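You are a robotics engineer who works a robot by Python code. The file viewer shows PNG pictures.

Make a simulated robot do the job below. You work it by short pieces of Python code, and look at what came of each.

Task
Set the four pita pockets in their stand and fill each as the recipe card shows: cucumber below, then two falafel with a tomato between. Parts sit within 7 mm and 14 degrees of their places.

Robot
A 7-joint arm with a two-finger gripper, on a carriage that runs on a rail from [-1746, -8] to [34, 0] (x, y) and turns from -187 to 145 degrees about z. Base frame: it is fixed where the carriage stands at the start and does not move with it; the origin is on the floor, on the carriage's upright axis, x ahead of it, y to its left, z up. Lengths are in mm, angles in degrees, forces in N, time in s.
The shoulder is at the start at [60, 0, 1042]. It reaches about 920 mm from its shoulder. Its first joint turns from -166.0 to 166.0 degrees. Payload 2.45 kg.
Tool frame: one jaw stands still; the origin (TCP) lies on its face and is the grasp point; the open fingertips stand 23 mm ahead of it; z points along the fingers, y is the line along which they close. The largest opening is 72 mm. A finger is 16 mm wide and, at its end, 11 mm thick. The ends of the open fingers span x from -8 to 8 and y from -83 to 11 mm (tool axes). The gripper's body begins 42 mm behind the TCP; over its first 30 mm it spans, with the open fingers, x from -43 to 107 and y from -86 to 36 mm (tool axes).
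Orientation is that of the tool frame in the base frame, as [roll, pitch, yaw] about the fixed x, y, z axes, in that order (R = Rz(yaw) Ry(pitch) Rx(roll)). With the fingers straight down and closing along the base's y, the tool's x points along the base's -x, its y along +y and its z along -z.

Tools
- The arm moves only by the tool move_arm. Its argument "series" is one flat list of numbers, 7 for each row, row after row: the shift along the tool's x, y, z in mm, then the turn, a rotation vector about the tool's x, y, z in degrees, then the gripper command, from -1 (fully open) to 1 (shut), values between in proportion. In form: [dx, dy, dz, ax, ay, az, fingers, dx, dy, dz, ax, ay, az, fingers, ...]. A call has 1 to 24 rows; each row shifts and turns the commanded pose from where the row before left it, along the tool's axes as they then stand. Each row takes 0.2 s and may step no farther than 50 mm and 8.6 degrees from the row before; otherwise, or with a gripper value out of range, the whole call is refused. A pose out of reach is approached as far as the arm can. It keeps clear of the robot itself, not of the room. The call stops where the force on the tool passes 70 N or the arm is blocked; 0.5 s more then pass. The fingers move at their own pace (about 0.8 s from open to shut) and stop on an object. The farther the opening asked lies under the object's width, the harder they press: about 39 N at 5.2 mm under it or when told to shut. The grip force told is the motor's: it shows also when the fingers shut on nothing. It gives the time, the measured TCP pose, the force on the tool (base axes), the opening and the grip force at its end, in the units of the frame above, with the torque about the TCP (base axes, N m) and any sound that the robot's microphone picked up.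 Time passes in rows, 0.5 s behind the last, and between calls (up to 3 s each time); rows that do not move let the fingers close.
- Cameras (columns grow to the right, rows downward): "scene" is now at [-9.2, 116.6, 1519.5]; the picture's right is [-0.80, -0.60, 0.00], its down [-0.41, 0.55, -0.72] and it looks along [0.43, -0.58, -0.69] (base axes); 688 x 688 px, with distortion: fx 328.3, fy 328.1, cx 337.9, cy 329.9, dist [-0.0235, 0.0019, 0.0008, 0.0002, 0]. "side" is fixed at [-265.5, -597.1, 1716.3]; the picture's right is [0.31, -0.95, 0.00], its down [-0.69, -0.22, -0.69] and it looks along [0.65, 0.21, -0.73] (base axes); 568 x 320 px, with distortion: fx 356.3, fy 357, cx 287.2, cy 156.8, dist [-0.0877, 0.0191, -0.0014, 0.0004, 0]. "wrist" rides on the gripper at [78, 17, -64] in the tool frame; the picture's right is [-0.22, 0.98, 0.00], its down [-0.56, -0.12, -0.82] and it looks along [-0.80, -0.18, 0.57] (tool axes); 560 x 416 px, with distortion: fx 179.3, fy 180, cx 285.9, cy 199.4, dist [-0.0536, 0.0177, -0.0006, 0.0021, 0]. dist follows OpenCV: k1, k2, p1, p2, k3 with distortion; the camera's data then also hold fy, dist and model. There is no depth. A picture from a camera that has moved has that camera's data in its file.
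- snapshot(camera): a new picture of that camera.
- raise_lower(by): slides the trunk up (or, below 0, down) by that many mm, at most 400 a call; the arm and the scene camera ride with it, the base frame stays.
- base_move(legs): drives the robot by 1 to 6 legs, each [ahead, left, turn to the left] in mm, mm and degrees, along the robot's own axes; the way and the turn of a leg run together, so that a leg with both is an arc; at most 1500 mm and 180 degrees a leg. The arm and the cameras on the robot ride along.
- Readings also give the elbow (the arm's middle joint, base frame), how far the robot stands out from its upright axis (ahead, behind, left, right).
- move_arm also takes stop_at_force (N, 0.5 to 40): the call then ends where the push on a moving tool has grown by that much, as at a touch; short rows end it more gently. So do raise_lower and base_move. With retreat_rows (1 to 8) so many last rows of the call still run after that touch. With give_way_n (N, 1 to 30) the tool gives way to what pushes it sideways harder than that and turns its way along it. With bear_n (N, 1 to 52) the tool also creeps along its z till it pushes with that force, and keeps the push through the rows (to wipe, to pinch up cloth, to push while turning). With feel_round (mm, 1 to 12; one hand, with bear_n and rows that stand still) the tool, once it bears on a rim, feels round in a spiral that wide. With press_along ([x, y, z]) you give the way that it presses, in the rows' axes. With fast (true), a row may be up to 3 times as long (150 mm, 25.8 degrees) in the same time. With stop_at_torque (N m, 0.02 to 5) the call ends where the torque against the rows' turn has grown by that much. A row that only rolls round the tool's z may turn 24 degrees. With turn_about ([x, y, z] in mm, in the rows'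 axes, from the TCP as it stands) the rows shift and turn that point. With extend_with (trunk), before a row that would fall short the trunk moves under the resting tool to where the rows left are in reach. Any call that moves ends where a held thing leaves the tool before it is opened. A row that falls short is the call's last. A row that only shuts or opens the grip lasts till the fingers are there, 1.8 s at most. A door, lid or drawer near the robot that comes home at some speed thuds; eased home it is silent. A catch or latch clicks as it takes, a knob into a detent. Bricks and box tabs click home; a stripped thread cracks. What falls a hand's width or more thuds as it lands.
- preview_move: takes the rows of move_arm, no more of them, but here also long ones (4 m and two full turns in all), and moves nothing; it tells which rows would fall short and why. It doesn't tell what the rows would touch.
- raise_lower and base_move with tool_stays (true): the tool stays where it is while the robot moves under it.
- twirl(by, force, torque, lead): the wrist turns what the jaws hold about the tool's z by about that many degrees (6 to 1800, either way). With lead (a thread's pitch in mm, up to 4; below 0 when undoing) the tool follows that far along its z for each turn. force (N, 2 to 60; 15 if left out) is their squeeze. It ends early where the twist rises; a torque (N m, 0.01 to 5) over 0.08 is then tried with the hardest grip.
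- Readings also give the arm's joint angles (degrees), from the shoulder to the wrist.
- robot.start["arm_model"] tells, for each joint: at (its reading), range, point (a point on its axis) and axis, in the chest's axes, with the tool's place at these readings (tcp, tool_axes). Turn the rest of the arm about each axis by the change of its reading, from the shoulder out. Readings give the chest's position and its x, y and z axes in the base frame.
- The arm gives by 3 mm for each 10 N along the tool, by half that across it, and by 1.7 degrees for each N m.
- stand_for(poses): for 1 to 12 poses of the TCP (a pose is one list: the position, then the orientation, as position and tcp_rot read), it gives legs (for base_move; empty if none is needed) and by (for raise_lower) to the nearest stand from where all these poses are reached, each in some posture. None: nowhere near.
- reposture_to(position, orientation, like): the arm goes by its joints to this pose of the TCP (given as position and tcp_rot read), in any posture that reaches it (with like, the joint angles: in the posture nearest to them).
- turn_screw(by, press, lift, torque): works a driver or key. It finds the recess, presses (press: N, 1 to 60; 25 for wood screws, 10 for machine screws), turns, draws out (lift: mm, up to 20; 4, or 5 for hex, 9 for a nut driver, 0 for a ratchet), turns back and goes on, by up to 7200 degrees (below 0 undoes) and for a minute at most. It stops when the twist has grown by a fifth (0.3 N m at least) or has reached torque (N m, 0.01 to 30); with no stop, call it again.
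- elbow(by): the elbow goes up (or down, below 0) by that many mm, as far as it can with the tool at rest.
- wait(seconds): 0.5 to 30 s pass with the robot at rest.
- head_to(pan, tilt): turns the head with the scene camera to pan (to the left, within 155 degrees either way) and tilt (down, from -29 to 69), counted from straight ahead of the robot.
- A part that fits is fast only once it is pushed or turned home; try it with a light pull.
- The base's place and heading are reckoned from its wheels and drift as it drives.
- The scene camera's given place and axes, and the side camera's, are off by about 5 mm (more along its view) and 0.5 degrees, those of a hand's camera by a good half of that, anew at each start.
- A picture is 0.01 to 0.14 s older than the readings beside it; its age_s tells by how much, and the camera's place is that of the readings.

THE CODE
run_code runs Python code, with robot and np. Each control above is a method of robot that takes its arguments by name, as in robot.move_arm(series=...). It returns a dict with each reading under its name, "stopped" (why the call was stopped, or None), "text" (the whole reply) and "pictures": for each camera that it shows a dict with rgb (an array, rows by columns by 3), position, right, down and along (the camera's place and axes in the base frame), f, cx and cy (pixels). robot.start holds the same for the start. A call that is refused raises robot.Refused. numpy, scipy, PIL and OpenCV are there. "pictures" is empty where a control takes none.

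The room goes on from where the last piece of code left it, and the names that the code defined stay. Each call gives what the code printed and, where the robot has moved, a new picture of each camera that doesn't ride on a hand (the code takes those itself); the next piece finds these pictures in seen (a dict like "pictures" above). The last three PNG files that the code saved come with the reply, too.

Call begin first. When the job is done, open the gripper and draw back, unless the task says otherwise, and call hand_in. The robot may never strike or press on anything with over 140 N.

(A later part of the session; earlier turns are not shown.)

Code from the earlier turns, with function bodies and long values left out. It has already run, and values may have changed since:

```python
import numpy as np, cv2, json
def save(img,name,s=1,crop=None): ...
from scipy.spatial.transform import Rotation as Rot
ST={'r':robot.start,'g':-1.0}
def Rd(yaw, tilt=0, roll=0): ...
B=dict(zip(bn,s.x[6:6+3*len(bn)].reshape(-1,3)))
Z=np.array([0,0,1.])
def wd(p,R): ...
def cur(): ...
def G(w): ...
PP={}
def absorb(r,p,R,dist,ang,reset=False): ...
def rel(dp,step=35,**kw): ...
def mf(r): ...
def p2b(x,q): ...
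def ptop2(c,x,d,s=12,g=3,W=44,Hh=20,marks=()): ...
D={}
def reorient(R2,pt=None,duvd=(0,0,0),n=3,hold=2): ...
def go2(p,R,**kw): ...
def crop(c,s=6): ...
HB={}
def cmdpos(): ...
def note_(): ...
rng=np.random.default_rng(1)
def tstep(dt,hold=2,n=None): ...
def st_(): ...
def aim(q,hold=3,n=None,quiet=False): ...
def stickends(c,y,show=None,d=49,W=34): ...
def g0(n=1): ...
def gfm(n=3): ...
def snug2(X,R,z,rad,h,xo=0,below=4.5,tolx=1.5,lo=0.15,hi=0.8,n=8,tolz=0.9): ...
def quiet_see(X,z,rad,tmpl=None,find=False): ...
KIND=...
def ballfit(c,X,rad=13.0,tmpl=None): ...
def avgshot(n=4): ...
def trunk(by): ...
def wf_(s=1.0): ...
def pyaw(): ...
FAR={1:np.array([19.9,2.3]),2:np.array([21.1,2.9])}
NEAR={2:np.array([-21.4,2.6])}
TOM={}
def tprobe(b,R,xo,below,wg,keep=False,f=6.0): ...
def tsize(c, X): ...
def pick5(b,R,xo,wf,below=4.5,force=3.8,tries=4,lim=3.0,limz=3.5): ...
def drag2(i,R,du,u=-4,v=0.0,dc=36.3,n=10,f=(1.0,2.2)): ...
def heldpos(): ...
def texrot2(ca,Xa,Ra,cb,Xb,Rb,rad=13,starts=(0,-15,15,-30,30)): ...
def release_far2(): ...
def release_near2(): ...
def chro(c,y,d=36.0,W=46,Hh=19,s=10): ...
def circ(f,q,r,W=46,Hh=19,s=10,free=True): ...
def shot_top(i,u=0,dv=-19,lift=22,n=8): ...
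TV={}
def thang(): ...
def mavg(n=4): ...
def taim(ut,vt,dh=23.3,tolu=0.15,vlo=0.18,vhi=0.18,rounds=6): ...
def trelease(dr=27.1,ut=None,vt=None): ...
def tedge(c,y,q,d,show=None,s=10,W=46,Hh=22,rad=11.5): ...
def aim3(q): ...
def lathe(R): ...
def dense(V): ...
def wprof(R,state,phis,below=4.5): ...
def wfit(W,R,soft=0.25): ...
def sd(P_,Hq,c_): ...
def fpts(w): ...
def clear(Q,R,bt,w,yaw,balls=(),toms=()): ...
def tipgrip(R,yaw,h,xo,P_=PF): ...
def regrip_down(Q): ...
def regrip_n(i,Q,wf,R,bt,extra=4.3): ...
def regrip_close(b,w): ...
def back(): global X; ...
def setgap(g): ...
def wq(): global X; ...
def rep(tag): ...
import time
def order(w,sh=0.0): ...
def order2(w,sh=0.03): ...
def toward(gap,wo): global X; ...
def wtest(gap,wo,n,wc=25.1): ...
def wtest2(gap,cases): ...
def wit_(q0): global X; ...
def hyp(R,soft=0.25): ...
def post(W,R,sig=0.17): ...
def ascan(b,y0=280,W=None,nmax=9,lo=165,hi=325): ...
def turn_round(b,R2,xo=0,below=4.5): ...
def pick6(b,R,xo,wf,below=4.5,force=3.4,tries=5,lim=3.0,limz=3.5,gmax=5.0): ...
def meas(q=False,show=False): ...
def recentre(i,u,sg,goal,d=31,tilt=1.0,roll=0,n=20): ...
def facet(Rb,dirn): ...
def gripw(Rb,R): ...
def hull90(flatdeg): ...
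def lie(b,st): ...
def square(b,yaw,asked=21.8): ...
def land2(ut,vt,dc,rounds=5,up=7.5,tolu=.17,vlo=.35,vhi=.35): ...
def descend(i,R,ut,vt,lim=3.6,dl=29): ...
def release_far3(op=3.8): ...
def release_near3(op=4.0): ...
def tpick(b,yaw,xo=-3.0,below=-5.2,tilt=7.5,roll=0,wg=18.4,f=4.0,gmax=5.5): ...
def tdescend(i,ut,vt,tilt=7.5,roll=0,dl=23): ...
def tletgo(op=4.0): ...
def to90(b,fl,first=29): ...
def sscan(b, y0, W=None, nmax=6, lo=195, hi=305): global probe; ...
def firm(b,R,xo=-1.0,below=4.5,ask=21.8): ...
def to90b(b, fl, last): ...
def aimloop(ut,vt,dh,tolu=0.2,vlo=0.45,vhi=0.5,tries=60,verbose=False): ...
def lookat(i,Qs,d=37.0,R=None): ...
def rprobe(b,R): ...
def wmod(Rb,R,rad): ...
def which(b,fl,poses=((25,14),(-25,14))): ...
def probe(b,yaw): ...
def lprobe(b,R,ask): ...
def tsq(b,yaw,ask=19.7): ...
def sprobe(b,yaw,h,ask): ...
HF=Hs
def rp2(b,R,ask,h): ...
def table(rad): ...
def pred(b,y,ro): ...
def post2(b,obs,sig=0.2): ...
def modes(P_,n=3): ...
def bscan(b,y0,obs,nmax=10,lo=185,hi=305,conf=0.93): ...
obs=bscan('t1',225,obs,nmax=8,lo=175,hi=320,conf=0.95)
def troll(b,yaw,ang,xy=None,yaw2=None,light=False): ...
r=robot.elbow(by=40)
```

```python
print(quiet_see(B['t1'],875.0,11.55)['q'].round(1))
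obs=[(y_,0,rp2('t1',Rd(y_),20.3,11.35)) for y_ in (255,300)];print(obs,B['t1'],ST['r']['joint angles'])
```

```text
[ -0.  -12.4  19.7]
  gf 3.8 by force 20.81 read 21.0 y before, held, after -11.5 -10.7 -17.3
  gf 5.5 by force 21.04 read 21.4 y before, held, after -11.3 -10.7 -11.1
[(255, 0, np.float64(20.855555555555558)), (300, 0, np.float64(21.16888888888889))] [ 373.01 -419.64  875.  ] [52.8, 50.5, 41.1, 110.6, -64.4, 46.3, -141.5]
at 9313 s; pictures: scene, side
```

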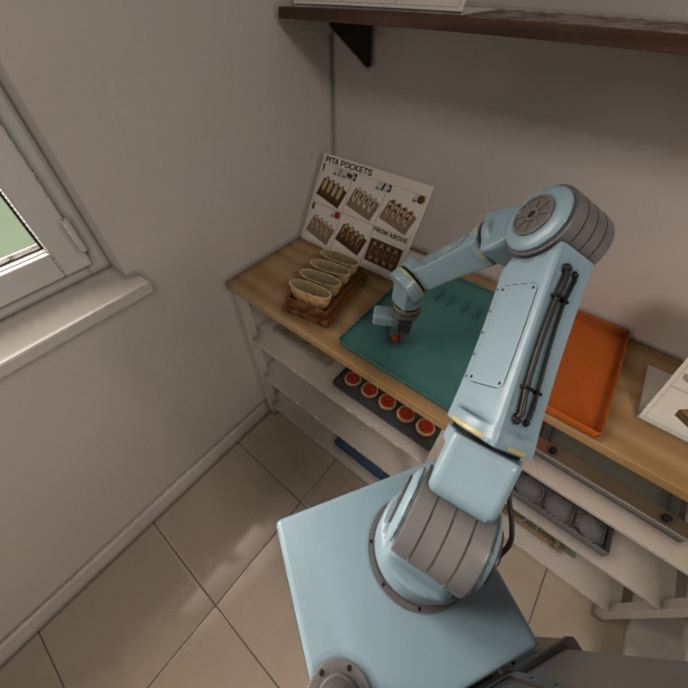

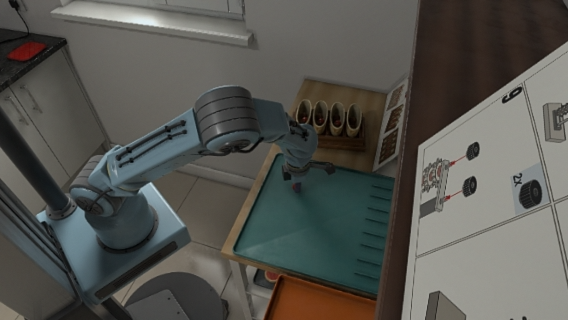

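```python
KIND['t']['z']=874.8;B['t1'][2]=874.8
troll('t1',165,32,yaw2=255,light=True,xy=(375,-410))
KIND['t']['z']=875.0;B['t1'][2]=875.0
print(ST['r']['joint angles'],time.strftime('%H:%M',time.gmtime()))
```

```text
roll: gf 2.5 20.9 [ -0.  -11.9  21. ] [ -0.4 -10.4  20.8]
Traceback (most recent call last):
  File "code500", line 2, in <module>
    troll('t1',165,32,yaw2=255,light=True,xy=(375,-410))
    ~~~~~^^^^^^^^^^^^^^^^^^^^^^^^^^^^^^^^^^^^^^^^^^^^^^^
  File "code498", line 9, in troll
    X=c2['Y'].copy();rel(10*Z,step=5,q=True);D['x']=PP[1].copy();reorient(Rb,pt=bt,n=int(np.ceil(np.degrees(Rot.from_matrix(Rb@Ra.T).magnitude())/4)),hold=1);ST['P']=max(ST['P'],0.5)
                                                                 ~~~~~~~~^^^^^^^^^^^^^^^^^^^^^^^^^^^^^^^^^^^^^^^^^^^^^^^^^^^^^^^^^^^^^^^^^^^^^^^^^^^^^^^^^^^^
  File "code113", line 7, in reorient
    r=robot.move_arm(series=flat(rows+[[0,0,0,0,0,0,ST['g']]]*hold));ST['r']=r;ST['p']=pb;ST['R']=Rb
Refused: series must be a list of 7 to 168 entries
at 9326 s; pictures: scene, side
```

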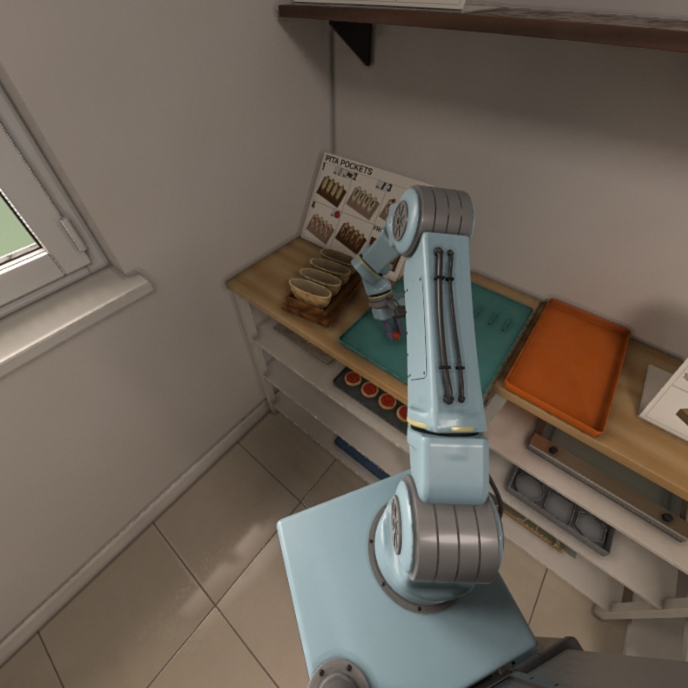

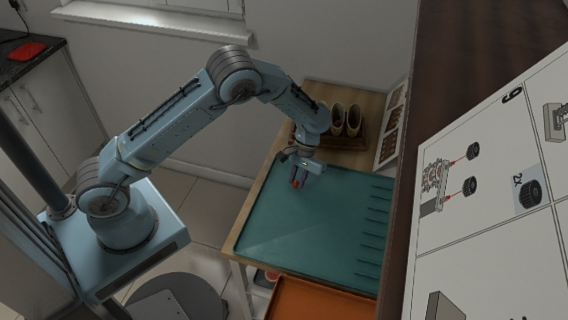

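```python
def softdown(b,bt,Rb,X):
    K=KIND[b[0]];go2(X+10*Z-Rb@bt,Rb);go2(X+3.5*Z-Rb@bt,Rb,step=4);wf_(0.5)
    for k in range(8):
        trunk(-1.0);wf_(0.6)
        if mf(ST['r'])[2]>0.45:break
    F=mf(ST['r'])[2]
    if F>0.8: trunk(1.0+0.25*(F-0.4));trunk(-1.0);wf_(0.6)
    ca=quiet_see(X,K['z'],K['rad'],find=True);F=mf(ST['r'])
    ST['g']=G(K['flat']+4.5);g0(4);cb=quiet_see(ca['Y'],K['z'],K['rad'],find=True);tstep([0,1.5,0]);ST['g']=G(K['wo']);g0(3);c=quiet_see(cb['Y'],K['z'],K['rad']);B[b]=c['Y'];print('down',k,F,ca['q'].round(1),'opened',cb['q'].round(1),'set',(c['Y']-ca['Y']).round(1))
    return np.linalg.norm(c['Y']-ca['Y'])
bt=np.array([-0.4,-10.4,20.8]);reorient(Rd(200),pt=bt,n=12,hold=1);reorient(Rd(255),pt=bt,n=12,hold=1);ST['P']=max(ST['P'],0.5)
KIND['t']['z']=875.0
assert softdown('t1',bt,Rd(255),np.array([375,-410,875.0]))<1.5
def tpick(b,yaw,xo=-3.0,below=-5.2,tilt=7.5,roll=0,wg=18.25,f=4.0,gmax=5.5):
    Rt=Rd(yaw,tilt,roll);K=KIND['t']
    for k in range(4):
        w,gf,c=tprobe(b,Rt,xo,below,wg,keep=True,f=f)
        if 1.9<gf<gmax:break
        wg=0.5*(w+wg)+0.25*(w-wg) if gf>1 else wg-0.3;ST['g']=G(w+4.2);g0(4);ST['g']=G(30);g0(3)
        c3=quiet_see(c['Y'],K['z'],K['rad'],find=True);B[b]=c3['Y'];assert np.linalg.norm(c3['Y']-c['Y'])<2.5,('tipped',c3['Y']-c['Y'])
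    else: raise Exception('no grip')
    qs,r0,n=tsize(c,c['Y']);print('size-based',qs.round(2),round(r0,2),n)
    trunk(3);rel(15*Z,step=3,q=True);rel(25*Z,q=True)
    c2=avgshot(3);p,R1=c2['tcp'];o,d,r,r0,n,e=ballfit(c2,p+R1@c['q'],11.55);dt=R1.T@d;ot=R1.T@(o-p);q2=ot+dt*(c['q'][0]-ot[0])/dt[0];qs2,r02,n2=tsize(c2,p+R1@q2)
    gf2=gfm(4);w2=(1-ST['g'])*36+gf2/7.5
    print('lifted',q2.round(2),'size',qs2.round(2),round(r02,2),n2,'gf %.1f w %.2f'%(gf2,w2),ST['r']['width'])
    HB.update(b=b,c=c2,w=w2,hq=q2,dir=dt,rot=np.zeros(3),rot2=np.zeros(3),bt=np.array([q2[0],0.6*(-w2/2-0.3)+0.4*q2[1],q2[2]]));print('bt',HB['bt'].round(2))
    return np.hstack([crop(c),crop(c2)])
save(tpick('t1',277.5,xo=-3.9,below=-5.0,tilt=13,wg=18.3),'a.png')
rel([10,-35,-30],step=10,q=True);q2,c2=thang();print(ST['r']['joint angles'],ST['r']['trunk travel left (down, up)'])
```

```text
down 3 [0.18, 0.0, 0.33] [ -0.7 -10.3  20.4] opened [ -5.1 -14.   20.4] set [4.2 4.2 0. ]
Traceback (most recent call last):
  File "code501", line 13, in <module>
    assert softdown('t1',bt,Rd(255),np.array([375,-410,875.0]))<1.5
           ^^^^^^^^^^^^^^^^^^^^^^^^^^^^^^^^^^^^^^^^^^^^^^^^^^^^^^^^
AssertionError
at 9343 s; pictures: scene, side
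```

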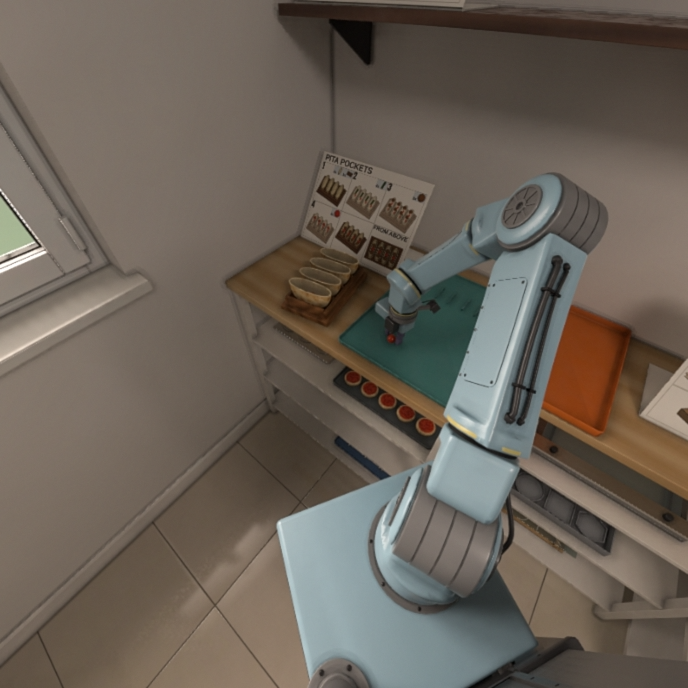

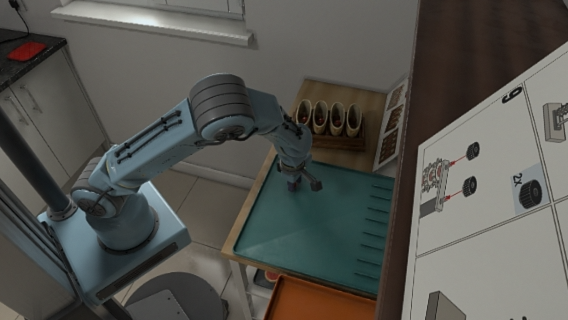

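```python
zs_={32:874.8,62:874.35,90:874.15,0:875.0}
for st_now,ang in ((32,-30),(62,-28),(90,-28),(62,-30),(32,-32)):
    KIND['t']['z']=zs_[st_now];B['t1'][2]=zs_[st_now]
    troll('t1',210,ang,light=True,xy=(370,-420))
    if ST['r']['trunk travel left (down, up)'][1]>45: rel([0,0,0.01]);r=robot.raise_lower(by=25.0,tool_stays=True);ST['r']=r;ST['P']=1.0;absorb(r) if False else None
KIND['t']['z']=875.0; B['t1'][2]=875.0; print(ST['r']['trunk travel left (down, up)'])
```

```text
roll: gf 3.7 20.6 [ -1.  -11.5  21.2] [ -1.9 -10.8  21.2]
down 5 [-0.34, 0.17, 0.23] [ -0.2 -10.3  19.8] opened [ -0.1 -10.6  19.9] set [-1.  -0.7  0. ]
roll: gf 4.0 20.7 [ -0.1 -11.7  20.7] [ -1.1 -11.3  20.7]
down 7 [0.04, 0.03, 0.29] [  2.4 -10.3  17.5] opened [  2.8 -10.3  17.7] set [-1.3 -0.5  0. ]
t 9392.5 pos [371.8, -404.9, 888.7] F [0.7, 0.3, -0.4] w 30.1 gf 0.2 J [20, 45, 12, 108, -65, 57, -46] 
roll: gf 3.6 20.8 [  1.3 -11.8  21.3] [  0.9 -10.5  21.3]
down 4 [-0.03, -0.1, 0.93] [  1.7 -10.3  20.8] opened [  1.9 -10.5  20.9] set [-0.3  0.3  0. ]
roll: gf 4.3 20.6 [ -0.5 -11.5  20.7] [ -0.8 -11.   20.8]
down 5 [-0.35, 0.1, 0.32] [  1.  -10.6  19.4] opened [  1.5 -10.8  19.8] set [-0.8  0.3  0. ]
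roll: gf 4.2 20.8 [ -0.1 -11.6  21.6] [ -1.  -10.8  21.6]
down 4 [0.0, 0.03, 0.45] [  0.3 -10.5  20.8] opened [  0.3 -10.7  20.7] set [0.2 1.1 0. ]
[-551.0, 39.0]
at 9459 s; pictures: scene, side
```

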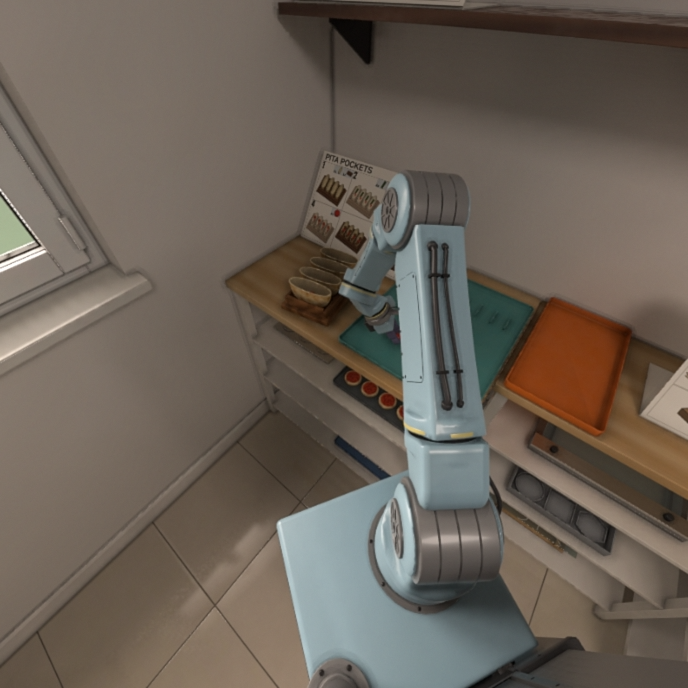

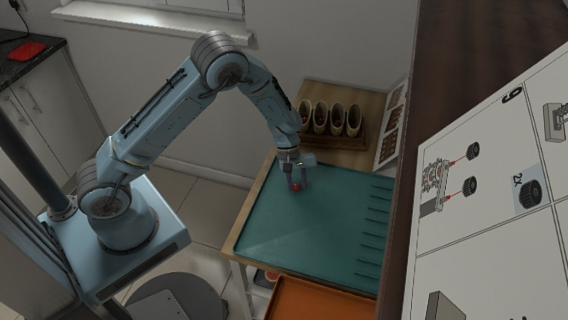

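```python
Wt={y_:sprobe('t1',y_,11.35,20.2) for y_ in (255,300)};print(Wt,B['t1'])
```

```text
yaw 255.0 gf 3.6 by force 20.68 read 20.7 y before, held, after -13.3 -10.8 -10.9
  yaw 300.0 gf 4.0 by force 20.73 read 20.8 y before, held, after -11.8 -10.8 -10.8
{255: np.float64(20.637777777777774), 300: np.float64(20.714444444444442)} [ 366.65 -418.97  875.  ]
at 9477 s; pictures: scene, side
```

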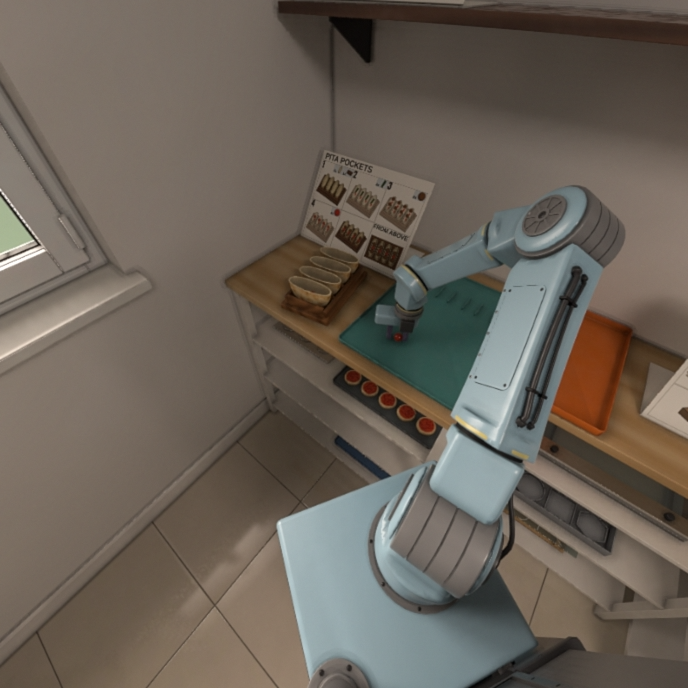

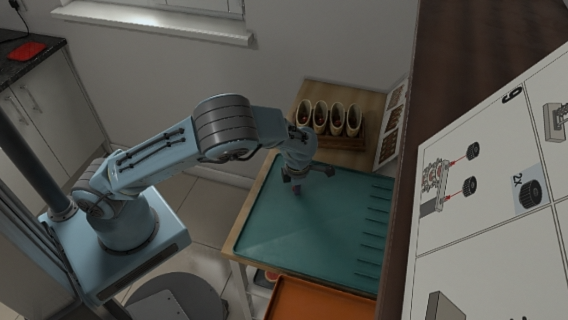

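```python
def tpick(b,yaw,xo=-3.0,below=-5.2,tilt=7.5,roll=0,wg=18.25,f=4.0,gmax=5.5):
    Rt=Rd(yaw,tilt,roll);K=KIND['t']
    for k in range(4):
        w,gf,c=tprobe(b,Rt,xo,below,wg,keep=True,f=f)
        if 1.9<gf<gmax:break
        wg=0.5*(w+wg)+0.25*(w-wg) if gf>1 else wg-0.3;ST['g']=G(w+4.2);g0(4);ST['g']=G(30);g0(3)
        c3=quiet_see(c['Y'],K['z'],K['rad'],find=True);B[b]=c3['Y'];assert np.linalg.norm(c3['Y']-c['Y'])<2.5,('tipped',c3['Y']-c['Y'])
    else: raise Exception('no grip')
    qs,r0,n=tsize(c,c['Y']);print('size-based',qs.round(2),round(r0,2),n)
    trunk(3);rel(15*Z,step=3,q=True);rel(25*Z,q=True)
    c2=avgshot(3);p,R1=c2['tcp'];o,d,r,r0,n,e=ballfit(c2,p+R1@c['q'],11.55);dt=R1.T@d;ot=R1.T@(o-p);q2=ot+dt*(c['q'][0]-ot[0])/dt[0];qs2,r02,n2=tsize(c2,p+R1@q2)
    gf2=gfm(4);w2=(1-ST['g'])*36+gf2/7.5
    print('lifted',q2.round(2),'size',qs2.round(2),round(r02,2),n2,'gf %.1f w %.2f'%(gf2,w2),ST['r']['width'])
    HB.update(b=b,c=c2,w=w2,hq=q2,dir=dt,rot=np.zeros(3),rot2=np.zeros(3),bt=np.array([q2[0],0.6*(-w2/2-0.3)+0.4*q2[1],q2[2]]));print('bt',HB['bt'].round(2))
    return np.hstack([crop(c),crop(c2)])
save(tpick('t1',277.5,xo=-3.9,below=-5.0,tilt=13,wg=18.3),'a.png')
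trunk(ST['r']['trunk travel left (down, up)'][1]-6)
go2([385,-455,918],cur()[1],step=10);q2,c2=thang();print(ST['r']['joint angles'],ST['r']['trunk travel left (down, up)'])
```

```text
below -5.1 gf 0.8 width 17.87 before [-4.16 -9.82 29.49] held [-3.65 -8.9  29.6 ] F [-0.11, -0.25, 0.21]
  below -5.0 gf 5.1 width 18.15 before [-3.62 -9.8  29.34] held [-2.98 -9.25 29.54] F [-0.08, -0.18, -0.43]
size-based [-2.71 -9.17 29.24] 11.47 46
lifted [-2.98 -9.34 29.84] size [-1.49 -8.94 28.25] 11.62 47 gf 4.6 w 18.09 18.5
bt [-2.98 -9.34 29.84]
hangs [-2.98 -9.36 29.77] size [-1.96 -9.08 28.67] 46 gf 4.9 9500.6
[43.6, 47.8, 30.1, 110.2, -75.1, 35.1, -102.0] [-584.0, 6.0]
at 9501 s; pictures: scene, side, a.png
```

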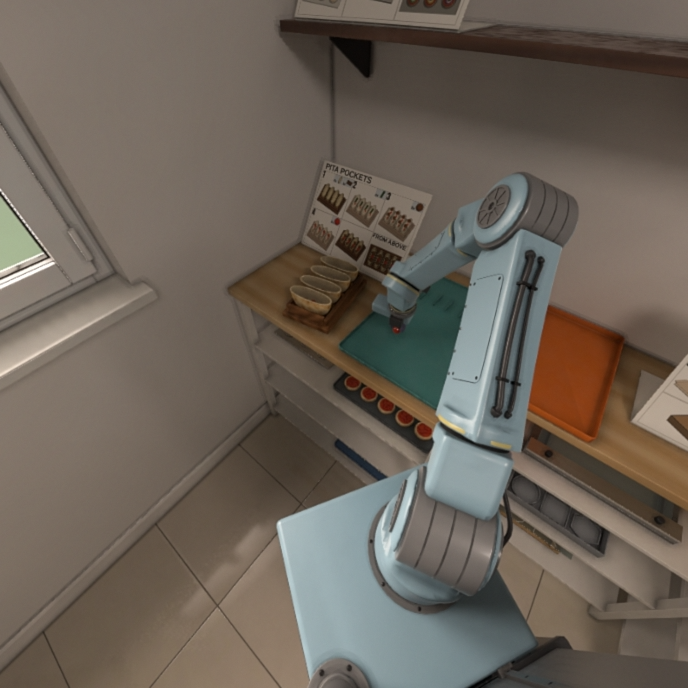

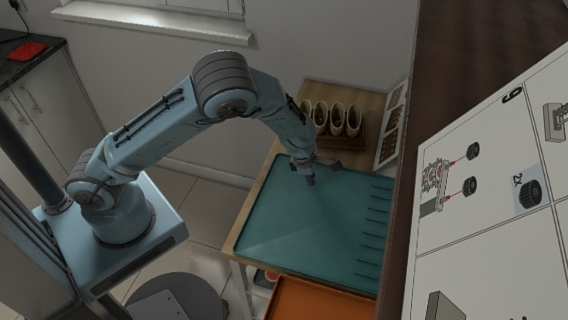

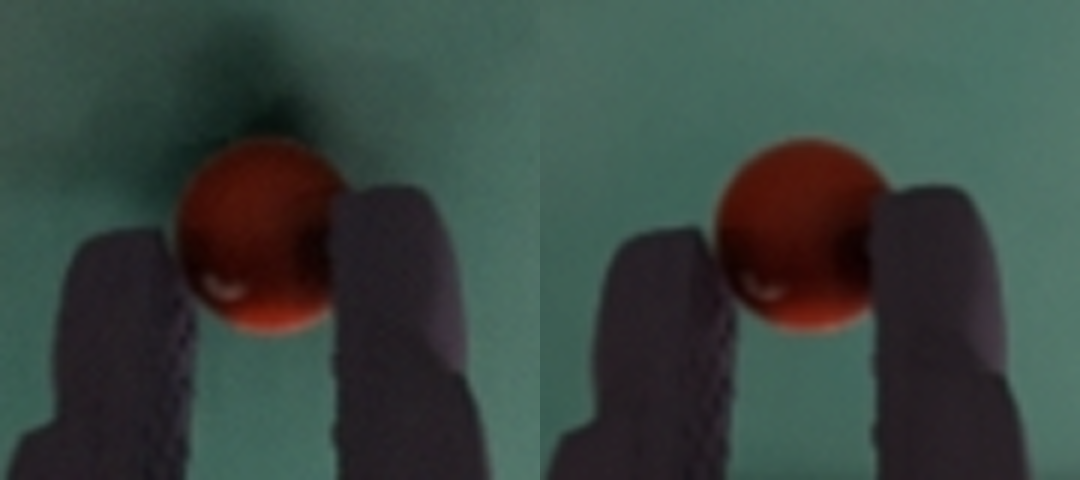

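```python
trunk(-8)
assert softdown('t1',HB['bt'],Rd(277.5,13),np.array([375,-440,875.0]))<1.8
def tpick(b,yaw,xo=-3.0,below=-5.2,tilt=7.5,roll=0,wg=18.1,f=3.0,gmin=1.7,gmax=3.2):
    Rt=Rd(yaw,tilt,roll);K=KIND['t']
    for k in range(8):
        w,gf,c=tprobe(b,Rt,xo,below,wg,keep=True,f=f)
        if gmin<gf<gmax:break
        wg+=0.06*np.clip(gf-2.4,-2.4,3);ST['g']=G(w+4.4);g0(4)
        c3=quiet_see(c['Y'],K['z'],K['rad'],find=True);B[b]=c3['Y'];assert np.linalg.norm(c3['Y']-c['Y'])<2.5,('tipped',c3['Y']-c['Y'])
        ST['g']=G(30);g0(3)
    else: raise Exception('no grip')
    qs,r0,n=tsize(c,c['Y']);print('size-based',qs.round(2),round(r0,2),n)
    trunk(3);rel(15*Z,step=3,q=True);rel(25*Z,q=True)
    c2=avgshot(3);p,R1=c2['tcp'];o,d,r,r0,n,e=ballfit(c2,p+R1@c['q'],11.55);dt=R1.T@d;ot=R1.T@(o-p);q2=ot+dt*(c['q'][0]-ot[0])/dt[0];qs2,r02,n2=tsize(c2,p+R1@q2)
    gf2=gfm(4);w2=(1-ST['g'])*36+gf2/7.5
    print('lifted',q2.round(2),'size',qs2.round(2),round(r02,2),n2,'gf %.1f w %.2f'%(gf2,w2),ST['r']['width'])
    HB.update(b=b,c=c2,w=w2,hq=q2,dir=dt,rot=np.zeros(3),rot2=np.zeros(3),bt=np.array([q2[0],0.6*(-w2/2-0.3)+0.4*q2[1],q2[2]]));print('bt',HB['bt'].round(2))
    return np.hstack([crop(c),crop(c2)])
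Wt={y_:sprobe('t1',y_,11.35,20.2) for y_ in (255,)};assert Wt[255]<21.0
save(tpick('t1',277.5,xo=-3.7,below=-5.0,tilt=13,wg=18.05),'a.png')
trunk(ST['r']['trunk travel left (down, up)'][1]-6)
go2([385,-455,918],cur()[1],step=10);q2,c2=thang();print(ST['r']['joint angles'],ST['r']['trunk travel left (down, up)'])
```

```text
down 0 [0.73, -0.13, 0.52] [-5.1 -9.8 31.8] opened [-3.7 -9.2 32.1] set [-0.5 -1.8  0. ]
Traceback (most recent call last):
  File "code505", line 2, in <module>
    assert softdown('t1',HB['bt'],Rd(277.5,13),np.array([375,-440,875.0]))<1.8
           ^^^^^^^^^^^^^^^^^^^^^^^^^^^^^^^^^^^^^^^^^^^^^^^^^^^^^^^^^^^^^^^^^^^
AssertionError
at 9507 s; pictures: scene, side
```

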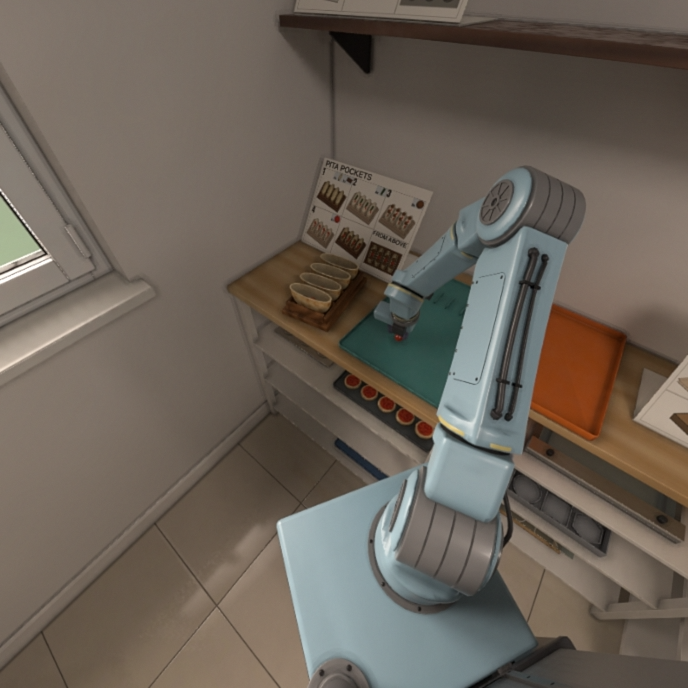

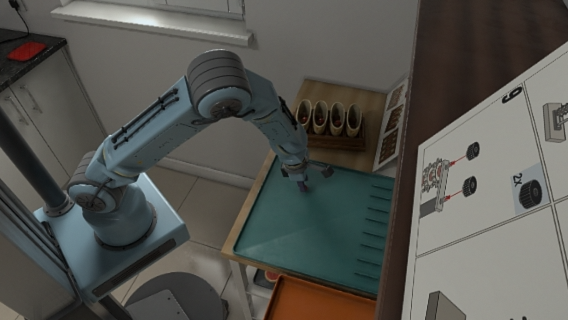

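```python
def tpick(b,yaw,xo=-3.0,below=-5.2,tilt=7.5,roll=0,wg=18.1,f=3.0,gmin=1.7,gmax=3.4):
    Rt=Rd(yaw,tilt,roll);K=KIND['t']
    for k in range(8):
        w,gf,c=tprobe(b,Rt,xo,below,wg,keep=True,f=f)
        if gmin<gf<gmax:break
        wg+=0.06*np.clip(gf-2.4,-2.4,3);ST['g']=G(w+4.4);g0(4)
        c3=quiet_see(c['Y'],K['z'],K['rad'],find=True);B[b]=c3['Y'];assert np.linalg.norm(c3['Y']-c['Y'])<2.5,('tipped',c3['Y']-c['Y'])
        ST['g']=G(30);g0(3)
    else: raise Exception('no grip')
    qs,r0,n=tsize(c,c['Y']);print('size-based',qs.round(2),round(r0,2),n)
    trunk(3);rel(15*Z,step=3,q=True);rel(25*Z,q=True)
    c2=avgshot(3);p,R1=c2['tcp'];o,d,r,r0,n,e=ballfit(c2,p+R1@c['q'],11.55);dt=R1.T@d;ot=R1.T@(o-p);q2=ot+dt*(c['q'][0]-ot[0])/dt[0];qs2,r02,n2=tsize(c2,p+R1@q2)
    gf2=gfm(4);w2=(1-ST['g'])*36+gf2/7.5
    print('lifted',q2.round(2),'size',qs2.round(2),round(r02,2),n2,'gf %.1f w %.2f'%(gf2,w2),ST['r']['width'])
    HB.update(b=b,c=c2,w=w2,hq=q2,dir=dt,rot=np.zeros(3),rot2=np.zeros(3),bt=np.array([q2[0],0.6*(-w2/2-0.3)+0.4*q2[1],q2[2]]));print('bt',HB['bt'].round(2))
    return np.hstack([crop(c),crop(c2)])
Wt={y_:sprobe('t1',y_,11.35,20.2) for y_ in (255,300)};assert max(Wt.values())<21.0
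save(tpick('t1',277.5,xo=-3.7,below=-5.0,tilt=13,wg=18.05),'a.png')
trunk(ST['r']['trunk travel left (down, up)'][1]-6)
go2([385,-455,918],cur()[1],step=10);q2,c2=thang();print(ST['r']['joint angles'],ST['r']['trunk travel left (down, up)'])
```

```text
yaw 255.0 gf 2.4 by force 20.52 read 20.7 y before, held, after -11.5 -10.5 -10.7
  yaw 300.0 gf 3.6 by force 20.68 read 20.6 y before, held, after -12.4 -10.7 -10.8
  below -4.8 gf 1.5 width 17.85 before [ -3.97 -10.22  29.16] held [-3.41 -9.   29.29] F [0.15, 0.08, 0.11]
  below -5.1 gf 1.2 width 17.75 before [-3.52 -9.63 29.65] held [-3.53 -8.6  29.64] F [0.18, -0.77, 0.01]
  below -5.2 gf 2.3 width 17.83 before [-3.21 -9.71 29.67] held [-3.23 -9.08 29.67] F [0.15, -0.05, 0.08]
size-based [-3.24 -9.08 29.68] 11.43 45
lifted [-3.23 -9.19 29.97] size [-2.03 -8.89 28.7 ] 11.58 47 gf 2.3 w 17.83 18.0
bt [-3.23 -9.21 29.97]
hangs [-3.23 -9.15 29.9 ] size [-2.37 -8.92 28.99] 46 gf 2.4 9557.5
[44.5, 48.6, 32.5, 110.0, -78.0, 37.7, -100.6] [-584.0, 6.0]
at 9558 s; pictures: scene, side, a.png
```

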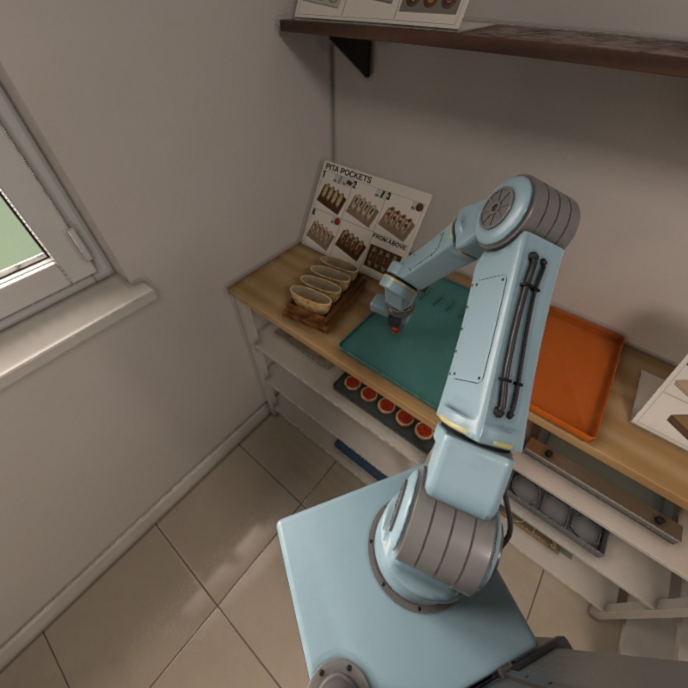

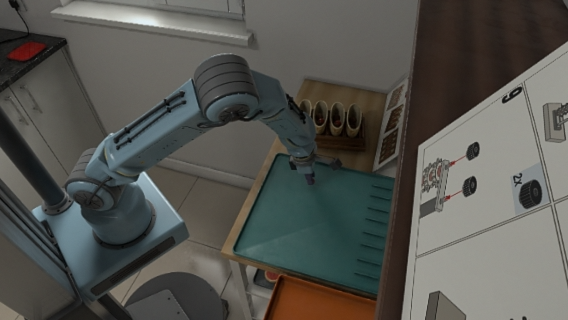

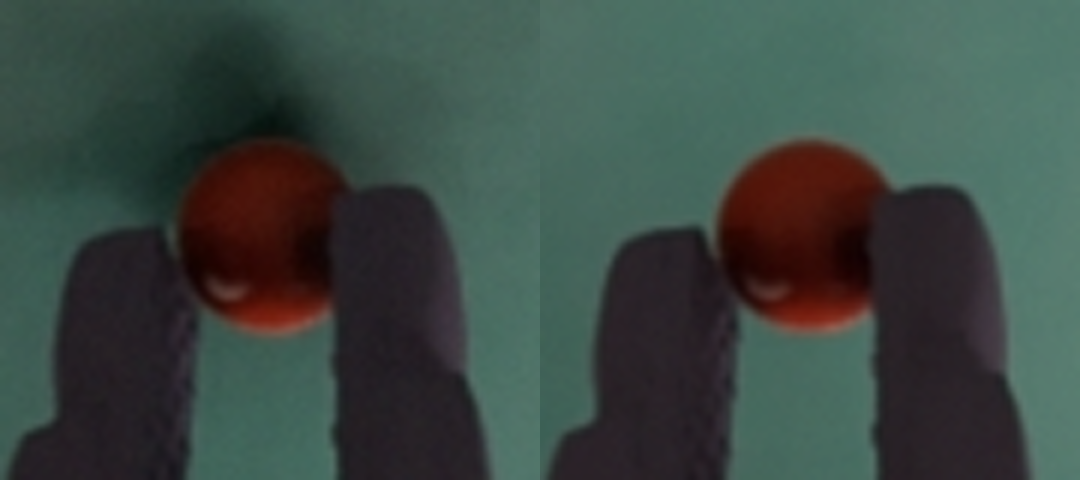

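```python
HB['bt']=np.array([-3.1,-9.27,29.72]);HB['w']=18.05
R=Rd(270+PP[4][3],13.5,0.5);print([round(wd(p2b(PP[4],[-1,-4,d_])-R@HB['bt'],R),1) for d_ in (-40,23)])
go2([385,-455,1015],cur()[1]);go2([560,-440,1015],R)
c=shot_top(4,lift=32,n=6);f=chro(c,c['y'],d=37)[0];print([circ(f,Q[4],13.2)[0] for Q in (FAR,NEAR)],stickends(c,c['y'])[0],c['y'].round(1))
save(np.vstack([ptop2(cc,cc['y'],37,s=10,marks=[(*FAR[4],13.2),(*NEAR[4],13.2)]) for cc in (TV['4a'],c)]),'a.png')
Hs=HF.copy();HF=hull90(0)
for d_ in (27.5,28.0,28.5):print(d_,clear([-1,-5.35,d_],R,HB['bt'],22.1,PP[4][3],balls=[(*FAR[4],37.05),(*NEAR[4],37.05)]))
HF=Hs;print(gfm(3))
```

```text
[np.float64(731.5), np.float64(726.3)]
fit 0.14 72 [  -0.3  -19.  -133.3]
[array([20.16,  1.5 , 13.34]), array([-21.85,   1.8 ,  13.57])] [-8.6   7.5  -0.55] [ 662.8 -530.8  945.6    7.5   -0.     0. ]
27.5 {'fixtip': 3.5, 'fixrim': 5.1, 'fixobj': 2.6, 'movtip': 3.4, 'movrim': 5.1, 'movobj': 2.9}
28.0 {'fixtip': 3.4, 'fixrim': 5.1, 'fixobj': 2.1, 'movtip': 3.4, 'movrim': 5.1, 'movobj': 2.4}
28.5 {'fixtip': 3.4, 'fixrim': 5.1, 'fixobj': 1.6, 'movtip': 3.4, 'movrim': 5.1, 'movobj': 1.9}
2.2666666666666666
at 9564 s; pictures: scene, side, a.png
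```

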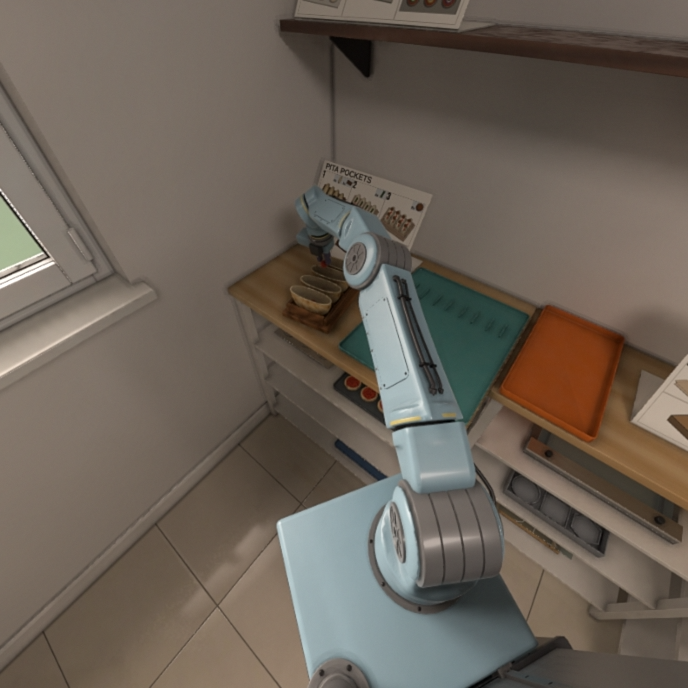

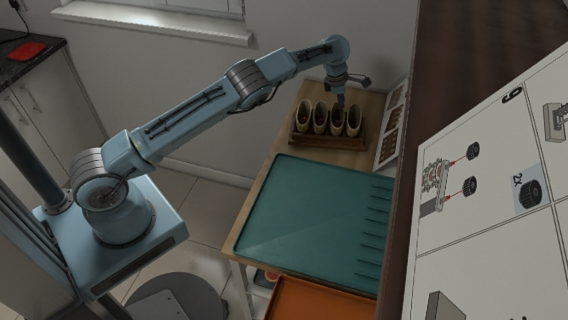

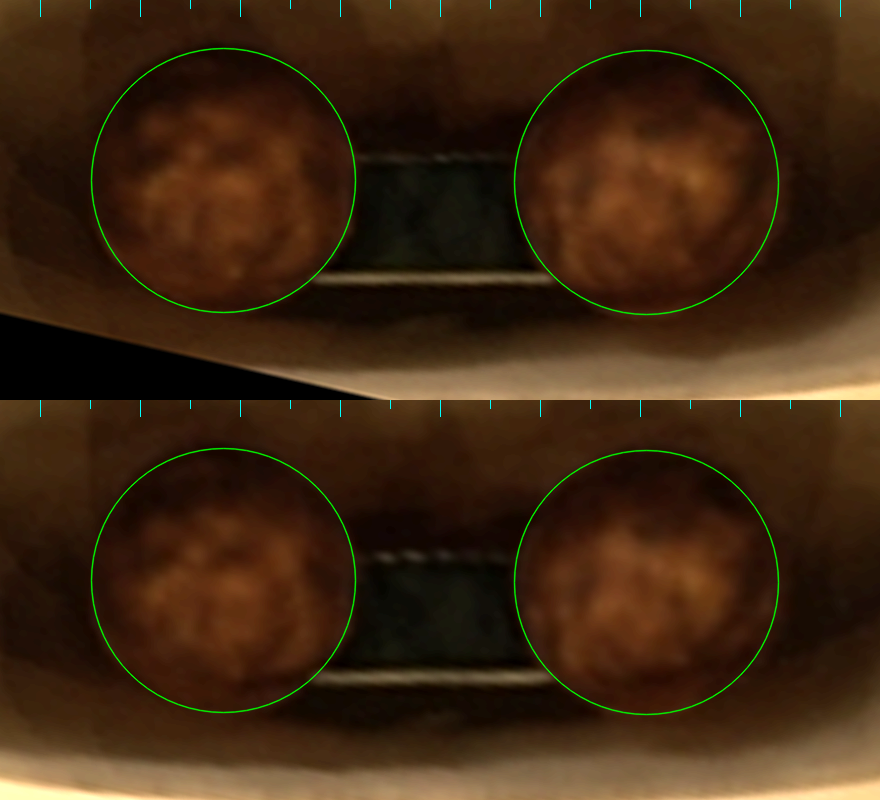

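```python
ut,vt=-0.95,-5.45
R=tdescend(4,ut,vt,tilt=13.5,roll=0.5);print(ST['r']['joint angles'],ST['r']['trunk travel left (down, up)'])
ok=taim(ut,vt,dh=22.0,tolu=0.14,vlo=0.17,vhi=0.17,rounds=4);print(ok,gfm(4),st_())
dr=27.5
trunk(-(dr-1.2-D['tx'][2]));wf_(0.5);meas()
trunk(-max(1.0,dr-D['tx'][2]));print([mf(wf_(0.8)) for k in range(2)]);print(mavg(4),D['tx'].round(2),st_(),gfm(3),ST['r']['width'],ST['r']['trunk travel left (down, up)'])
```

```text
aim [-0.95 -5.25 21.  ] ball [ 0.2  -6.42 20.64] F [-0.13, -0.03, -0.14] pita [ -2.2    1.65 943.73] yaw -3.48 roll [-0.1  0. ]
[15.2, 78.0, 33.4, 26.6, -68.2, 83.8, -150.2] [-584.0, 6.0]
  avg [ 0.19 -6.41 20.66] [0.01 0.   0.01]
  avg [-0.51 -5.67 21.71] [0.02 0.01 0.02]
  avg [-1.04 -5.76 21.64] [0.01 0.01 0.01]
  avg [-1.09 -6.07 22.7 ] [0.01 0.01 0.02]
False 1.5999999999999999 F [0.24, 0.28, -0.31] pita [ -0.73   0.58 944.06] yaw -3.45 roll [-0.1 -0. ]
  ball [-1.49 -5.7  26.72] F [0.38, -0.14, 0.15] pita [ -0.28   0.85 944.46] yaw -3.53 roll [-0. -0.]
[[-0.06, 0.19, -0.04], [0.27, 0.07, -0.28]]
[0.   0.01 0.01] [-1.42 -5.75 27.62] F [0.27, 0.07, -0.28] pita [ -0.35   0.92 944.35] yaw -3.60 roll [ 0. -0.] 1.7999999999999998 18.0 [-579.0, 11.0]
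at 9661 s; pictures: scene, side
```

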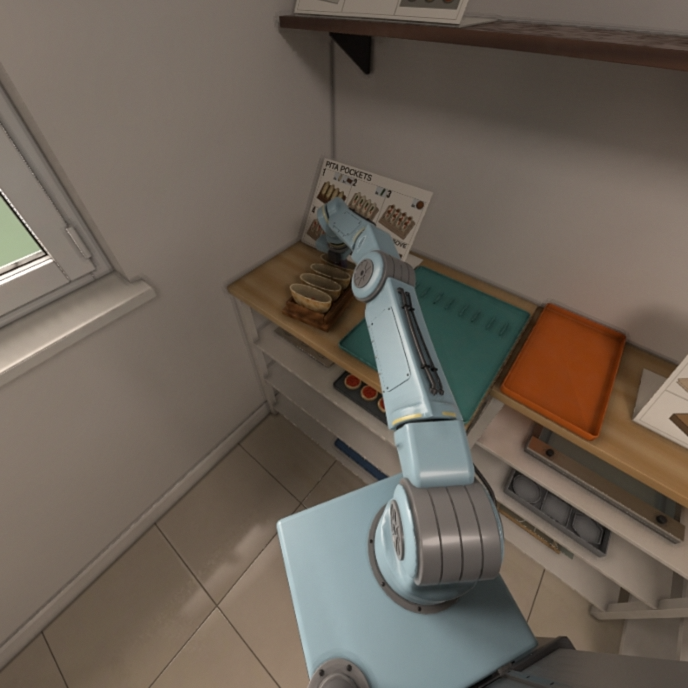

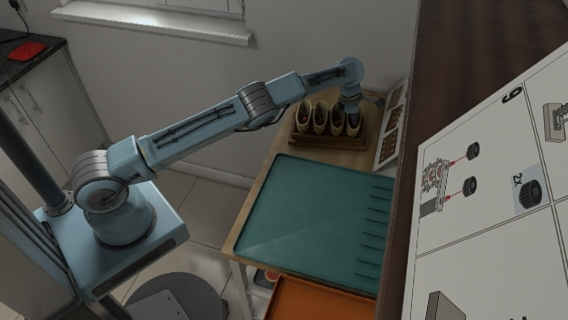

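```python
def tfinal(ut,vt,dr,tolu=0.2,tolv=0.25,up=2.6,tries=90):
    good=lambda k=1: abs(D['tx'][0]-ut)<tolu*k and abs(D['tx'][1]-vt)<tolv*k
    bias=np.zeros(2);y0=pyaw()
    for k in range(tries):
        if good(1.35):
            wf_(0.5);mavg(2)
            if good(1.2):
                trunk(-max(1.0,dr-D['tx'][2]));wf_(0.8);mavg(3);print('  down',k,D['tx'].round(2),D['F'],ST['r']['grasp_force'])
                if good() and abs(D['tx'][2]-dr)<0.35:return True
        if D['tx'][2]>dr-up+1.1: trunk(D['tx'][2]-dr+up);meas(q=True)
        e=np.array([ut,vt])-D['tx'][:2];bias=np.clip(0.6*bias+0.3*e,-.6,.6);dz=rng.normal(0,0.22,2)+bias
        q=np.array([ut+dz[0],vt+dz[1],dr-up+rng.uniform(-.4,.2)])
        if k%3==2:
            R2=D['Rn']@Rot.from_euler('xyz',rng.uniform(-1,1,3)*[0.4,0.6,0.6],degrees=True).as_matrix()
            reorient(R2,pt=HB['bt'],duvd=q-np.mean(D['ks'][-10:],0)-cmdpos(),n=2);meas(q=True);note_()
        else: aim(q,hold=3,quiet=True)
        assert abs(pyaw()-y0)<1.0 and ST['r']['width']>17.6 and gfm(1)>0.3,'pita or grip changed'
    return False
print(tfinal(ut,vt,27.5),gfm(4),st_(),ST['r']['trunk travel left (down, up)'])
```

```text
down 8 [-1.09 -5.62 27.74] [0.06, -0.06, 0.05] 1.4
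True 1.6500000000000001 F [0.06, -0.06, 0.05] pita [ -0.25   0.35 944.4 ] yaw -3.43 roll [-0.1 -0. ] [-578.0, 12.0]
at 9671 s; pictures: scene, side
```

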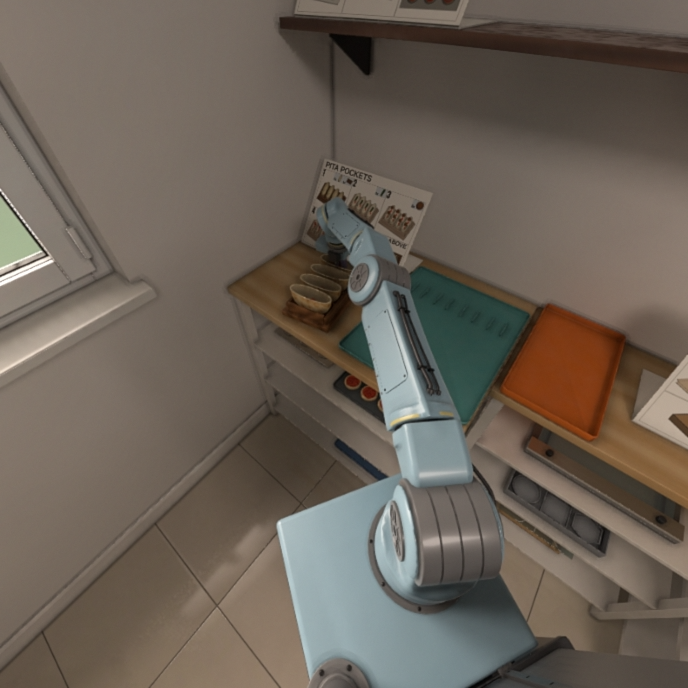

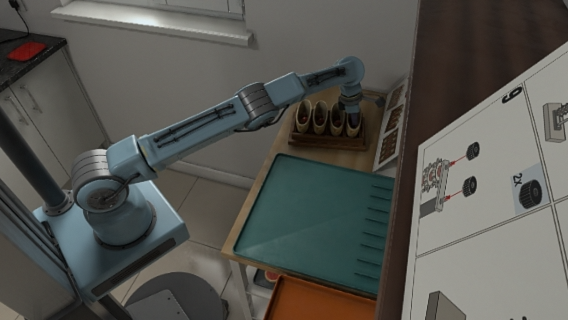

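```python
ut,vt=-0.8,-5.55
ok=tfinal(ut,vt,27.5,tolu=0.15,tolv=0.22);Fz=np.mean([mf(wf_(0.8))[2] for k in range(2)]);mavg(2);print(ok,Fz,D['tx'].round(2),gfm(3))
assert ok and Fz<0.35 and abs(D['tx'][0]-ut)<0.2
tletgo(4.0)
TOM[4]=HB['rest'][:2].copy()
go2(cur()[0]+[-18,22,0],cur()[1]);go2(cur()[0],Rd(270+PP[4][3],7.5,0))
c=shot_top(4);TV['4b']=c;f=chro(c,c['y'],d=37)[0];print([circ(f,Q[4],13.2)[0] for Q in (FAR,NEAR)])
save(np.vstack([ptop2(cc,cc['y'],37.2,s=10,marks=[(*FAR[4],13.2),(*NEAR[4],13.2),(*TOM[4],11.55)]) for cc in (TV['4a'],c)]),'a.png');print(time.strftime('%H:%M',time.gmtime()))
```

```text
down 29 [-0.65 -5.36 27.9 ] [0.02, -0.35, 0.18] 1.0
  down 69 [-0.92 -5.8  27.15] [-0.26, -0.06, -0.42] 1.3
  down 70 [-0.81 -5.8  27.43] [0.18, -0.01, 0.0] 1.6
  down 71 [-1.27 -5.98 27.17] [-0.04, -0.2, -0.15] 1.2
  down 74 [-0.94 -5.74 26.77] [0.21, 0.15, 0.1] 1.0
  down 85 [-0.62 -5.74 27.51] [0.15, 0.2, -0.09] 1.2
  down 86 [-0.66 -5.74 26.64] [-0.13, 0.0, 0.02] 1.1
False 0.185 [-0.78 -5.72 24.39] 0.8666666666666666
Traceback (most recent call last):
  File "code510", line 3, in <module>
    assert ok and Fz<0.35 and abs(D['tx'][0]-ut)<0.2
           ^^^^^^^^^^^^^^^^^^^^^^^^^^^^^^^^^^^^^^^^^
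AssertionError
at 9775 s; pictures: scene, side
```

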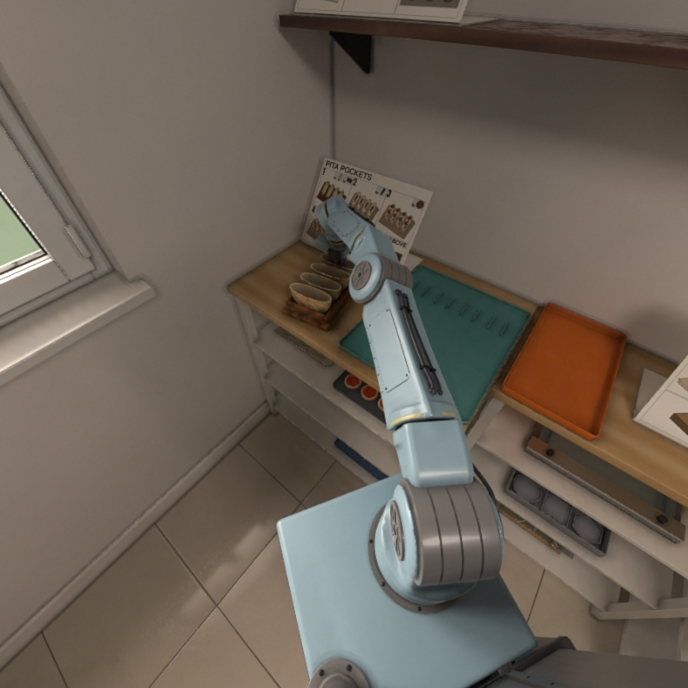

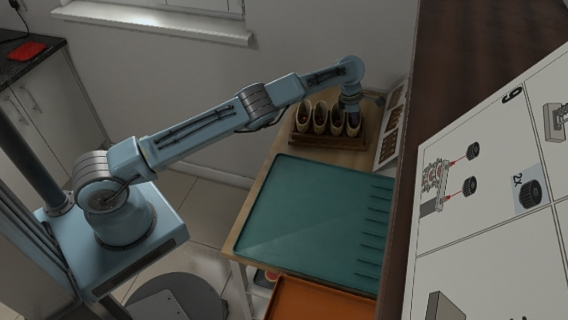

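```python
trunk(-(27.5-D['tx'][2]));wf_(0.6);mavg(2);print(D['tx'].round(2),D['F'])
if not(abs(D['tx'][0]-ut)<0.28 and abs(D['tx'][1]+5.6)<0.35 and 26.8<D['tx'][2]<27.95):
    assert tfinal(ut,-5.6,27.4,tolu=0.27,tolv=0.33,tries=25)
tletgo(4.0)
TOM[4]=HB['rest'][:2].copy();print(HB['rest'])
go2(cur()[0]+[-18,22,0],cur()[1]);go2(cur()[0],Rd(270+PP[4][3],7.5,0))
c=shot_top(4);TV['4b']=c;f=chro(c,c['y'],d=37)[0];print([circ(f,Q[4],13.2)[0] for Q in (FAR,NEAR)])
save(np.vstack([ptop2(cc,cc['y'],37.2,s=10,marks=[(*FAR[4],13.2),(*NEAR[4],13.2),(*TOM[4],11.55)]) for cc in (TV['4a'],c)]),'a.png')
```

```text
[-0.74 -5.77 27.72] [0.39, -0.06, 0.03]
dt 0.6 w 22.2
  ball [-0.72 -5.74 27.73] F [-0.15, -0.21, 0.13] pita [  0.05   0.52 942.39] yaw -3.50 roll [-0.2 -0. ]
  ball [-0.48 -5.44 18.37] F [0, 0, 0] pita [ -0.24   0.23 943.01] yaw -3.53 roll [-0.3 -0. ]
  ball [-0.24 -3.5  -1.57] F [0, 0, 0] pita [ -0.49  -0.16 943.08] yaw -3.51 roll [-0. -0.]
[-0.74 -5.77 27.72]
fit 0.15 56 [   1.6  -19.3 -118. ]
[array([21.47,  2.1 , 13.03]), array([-22.96,   2.59,  13.21])]
at 9785 s; pictures: scene, side, a.png
```

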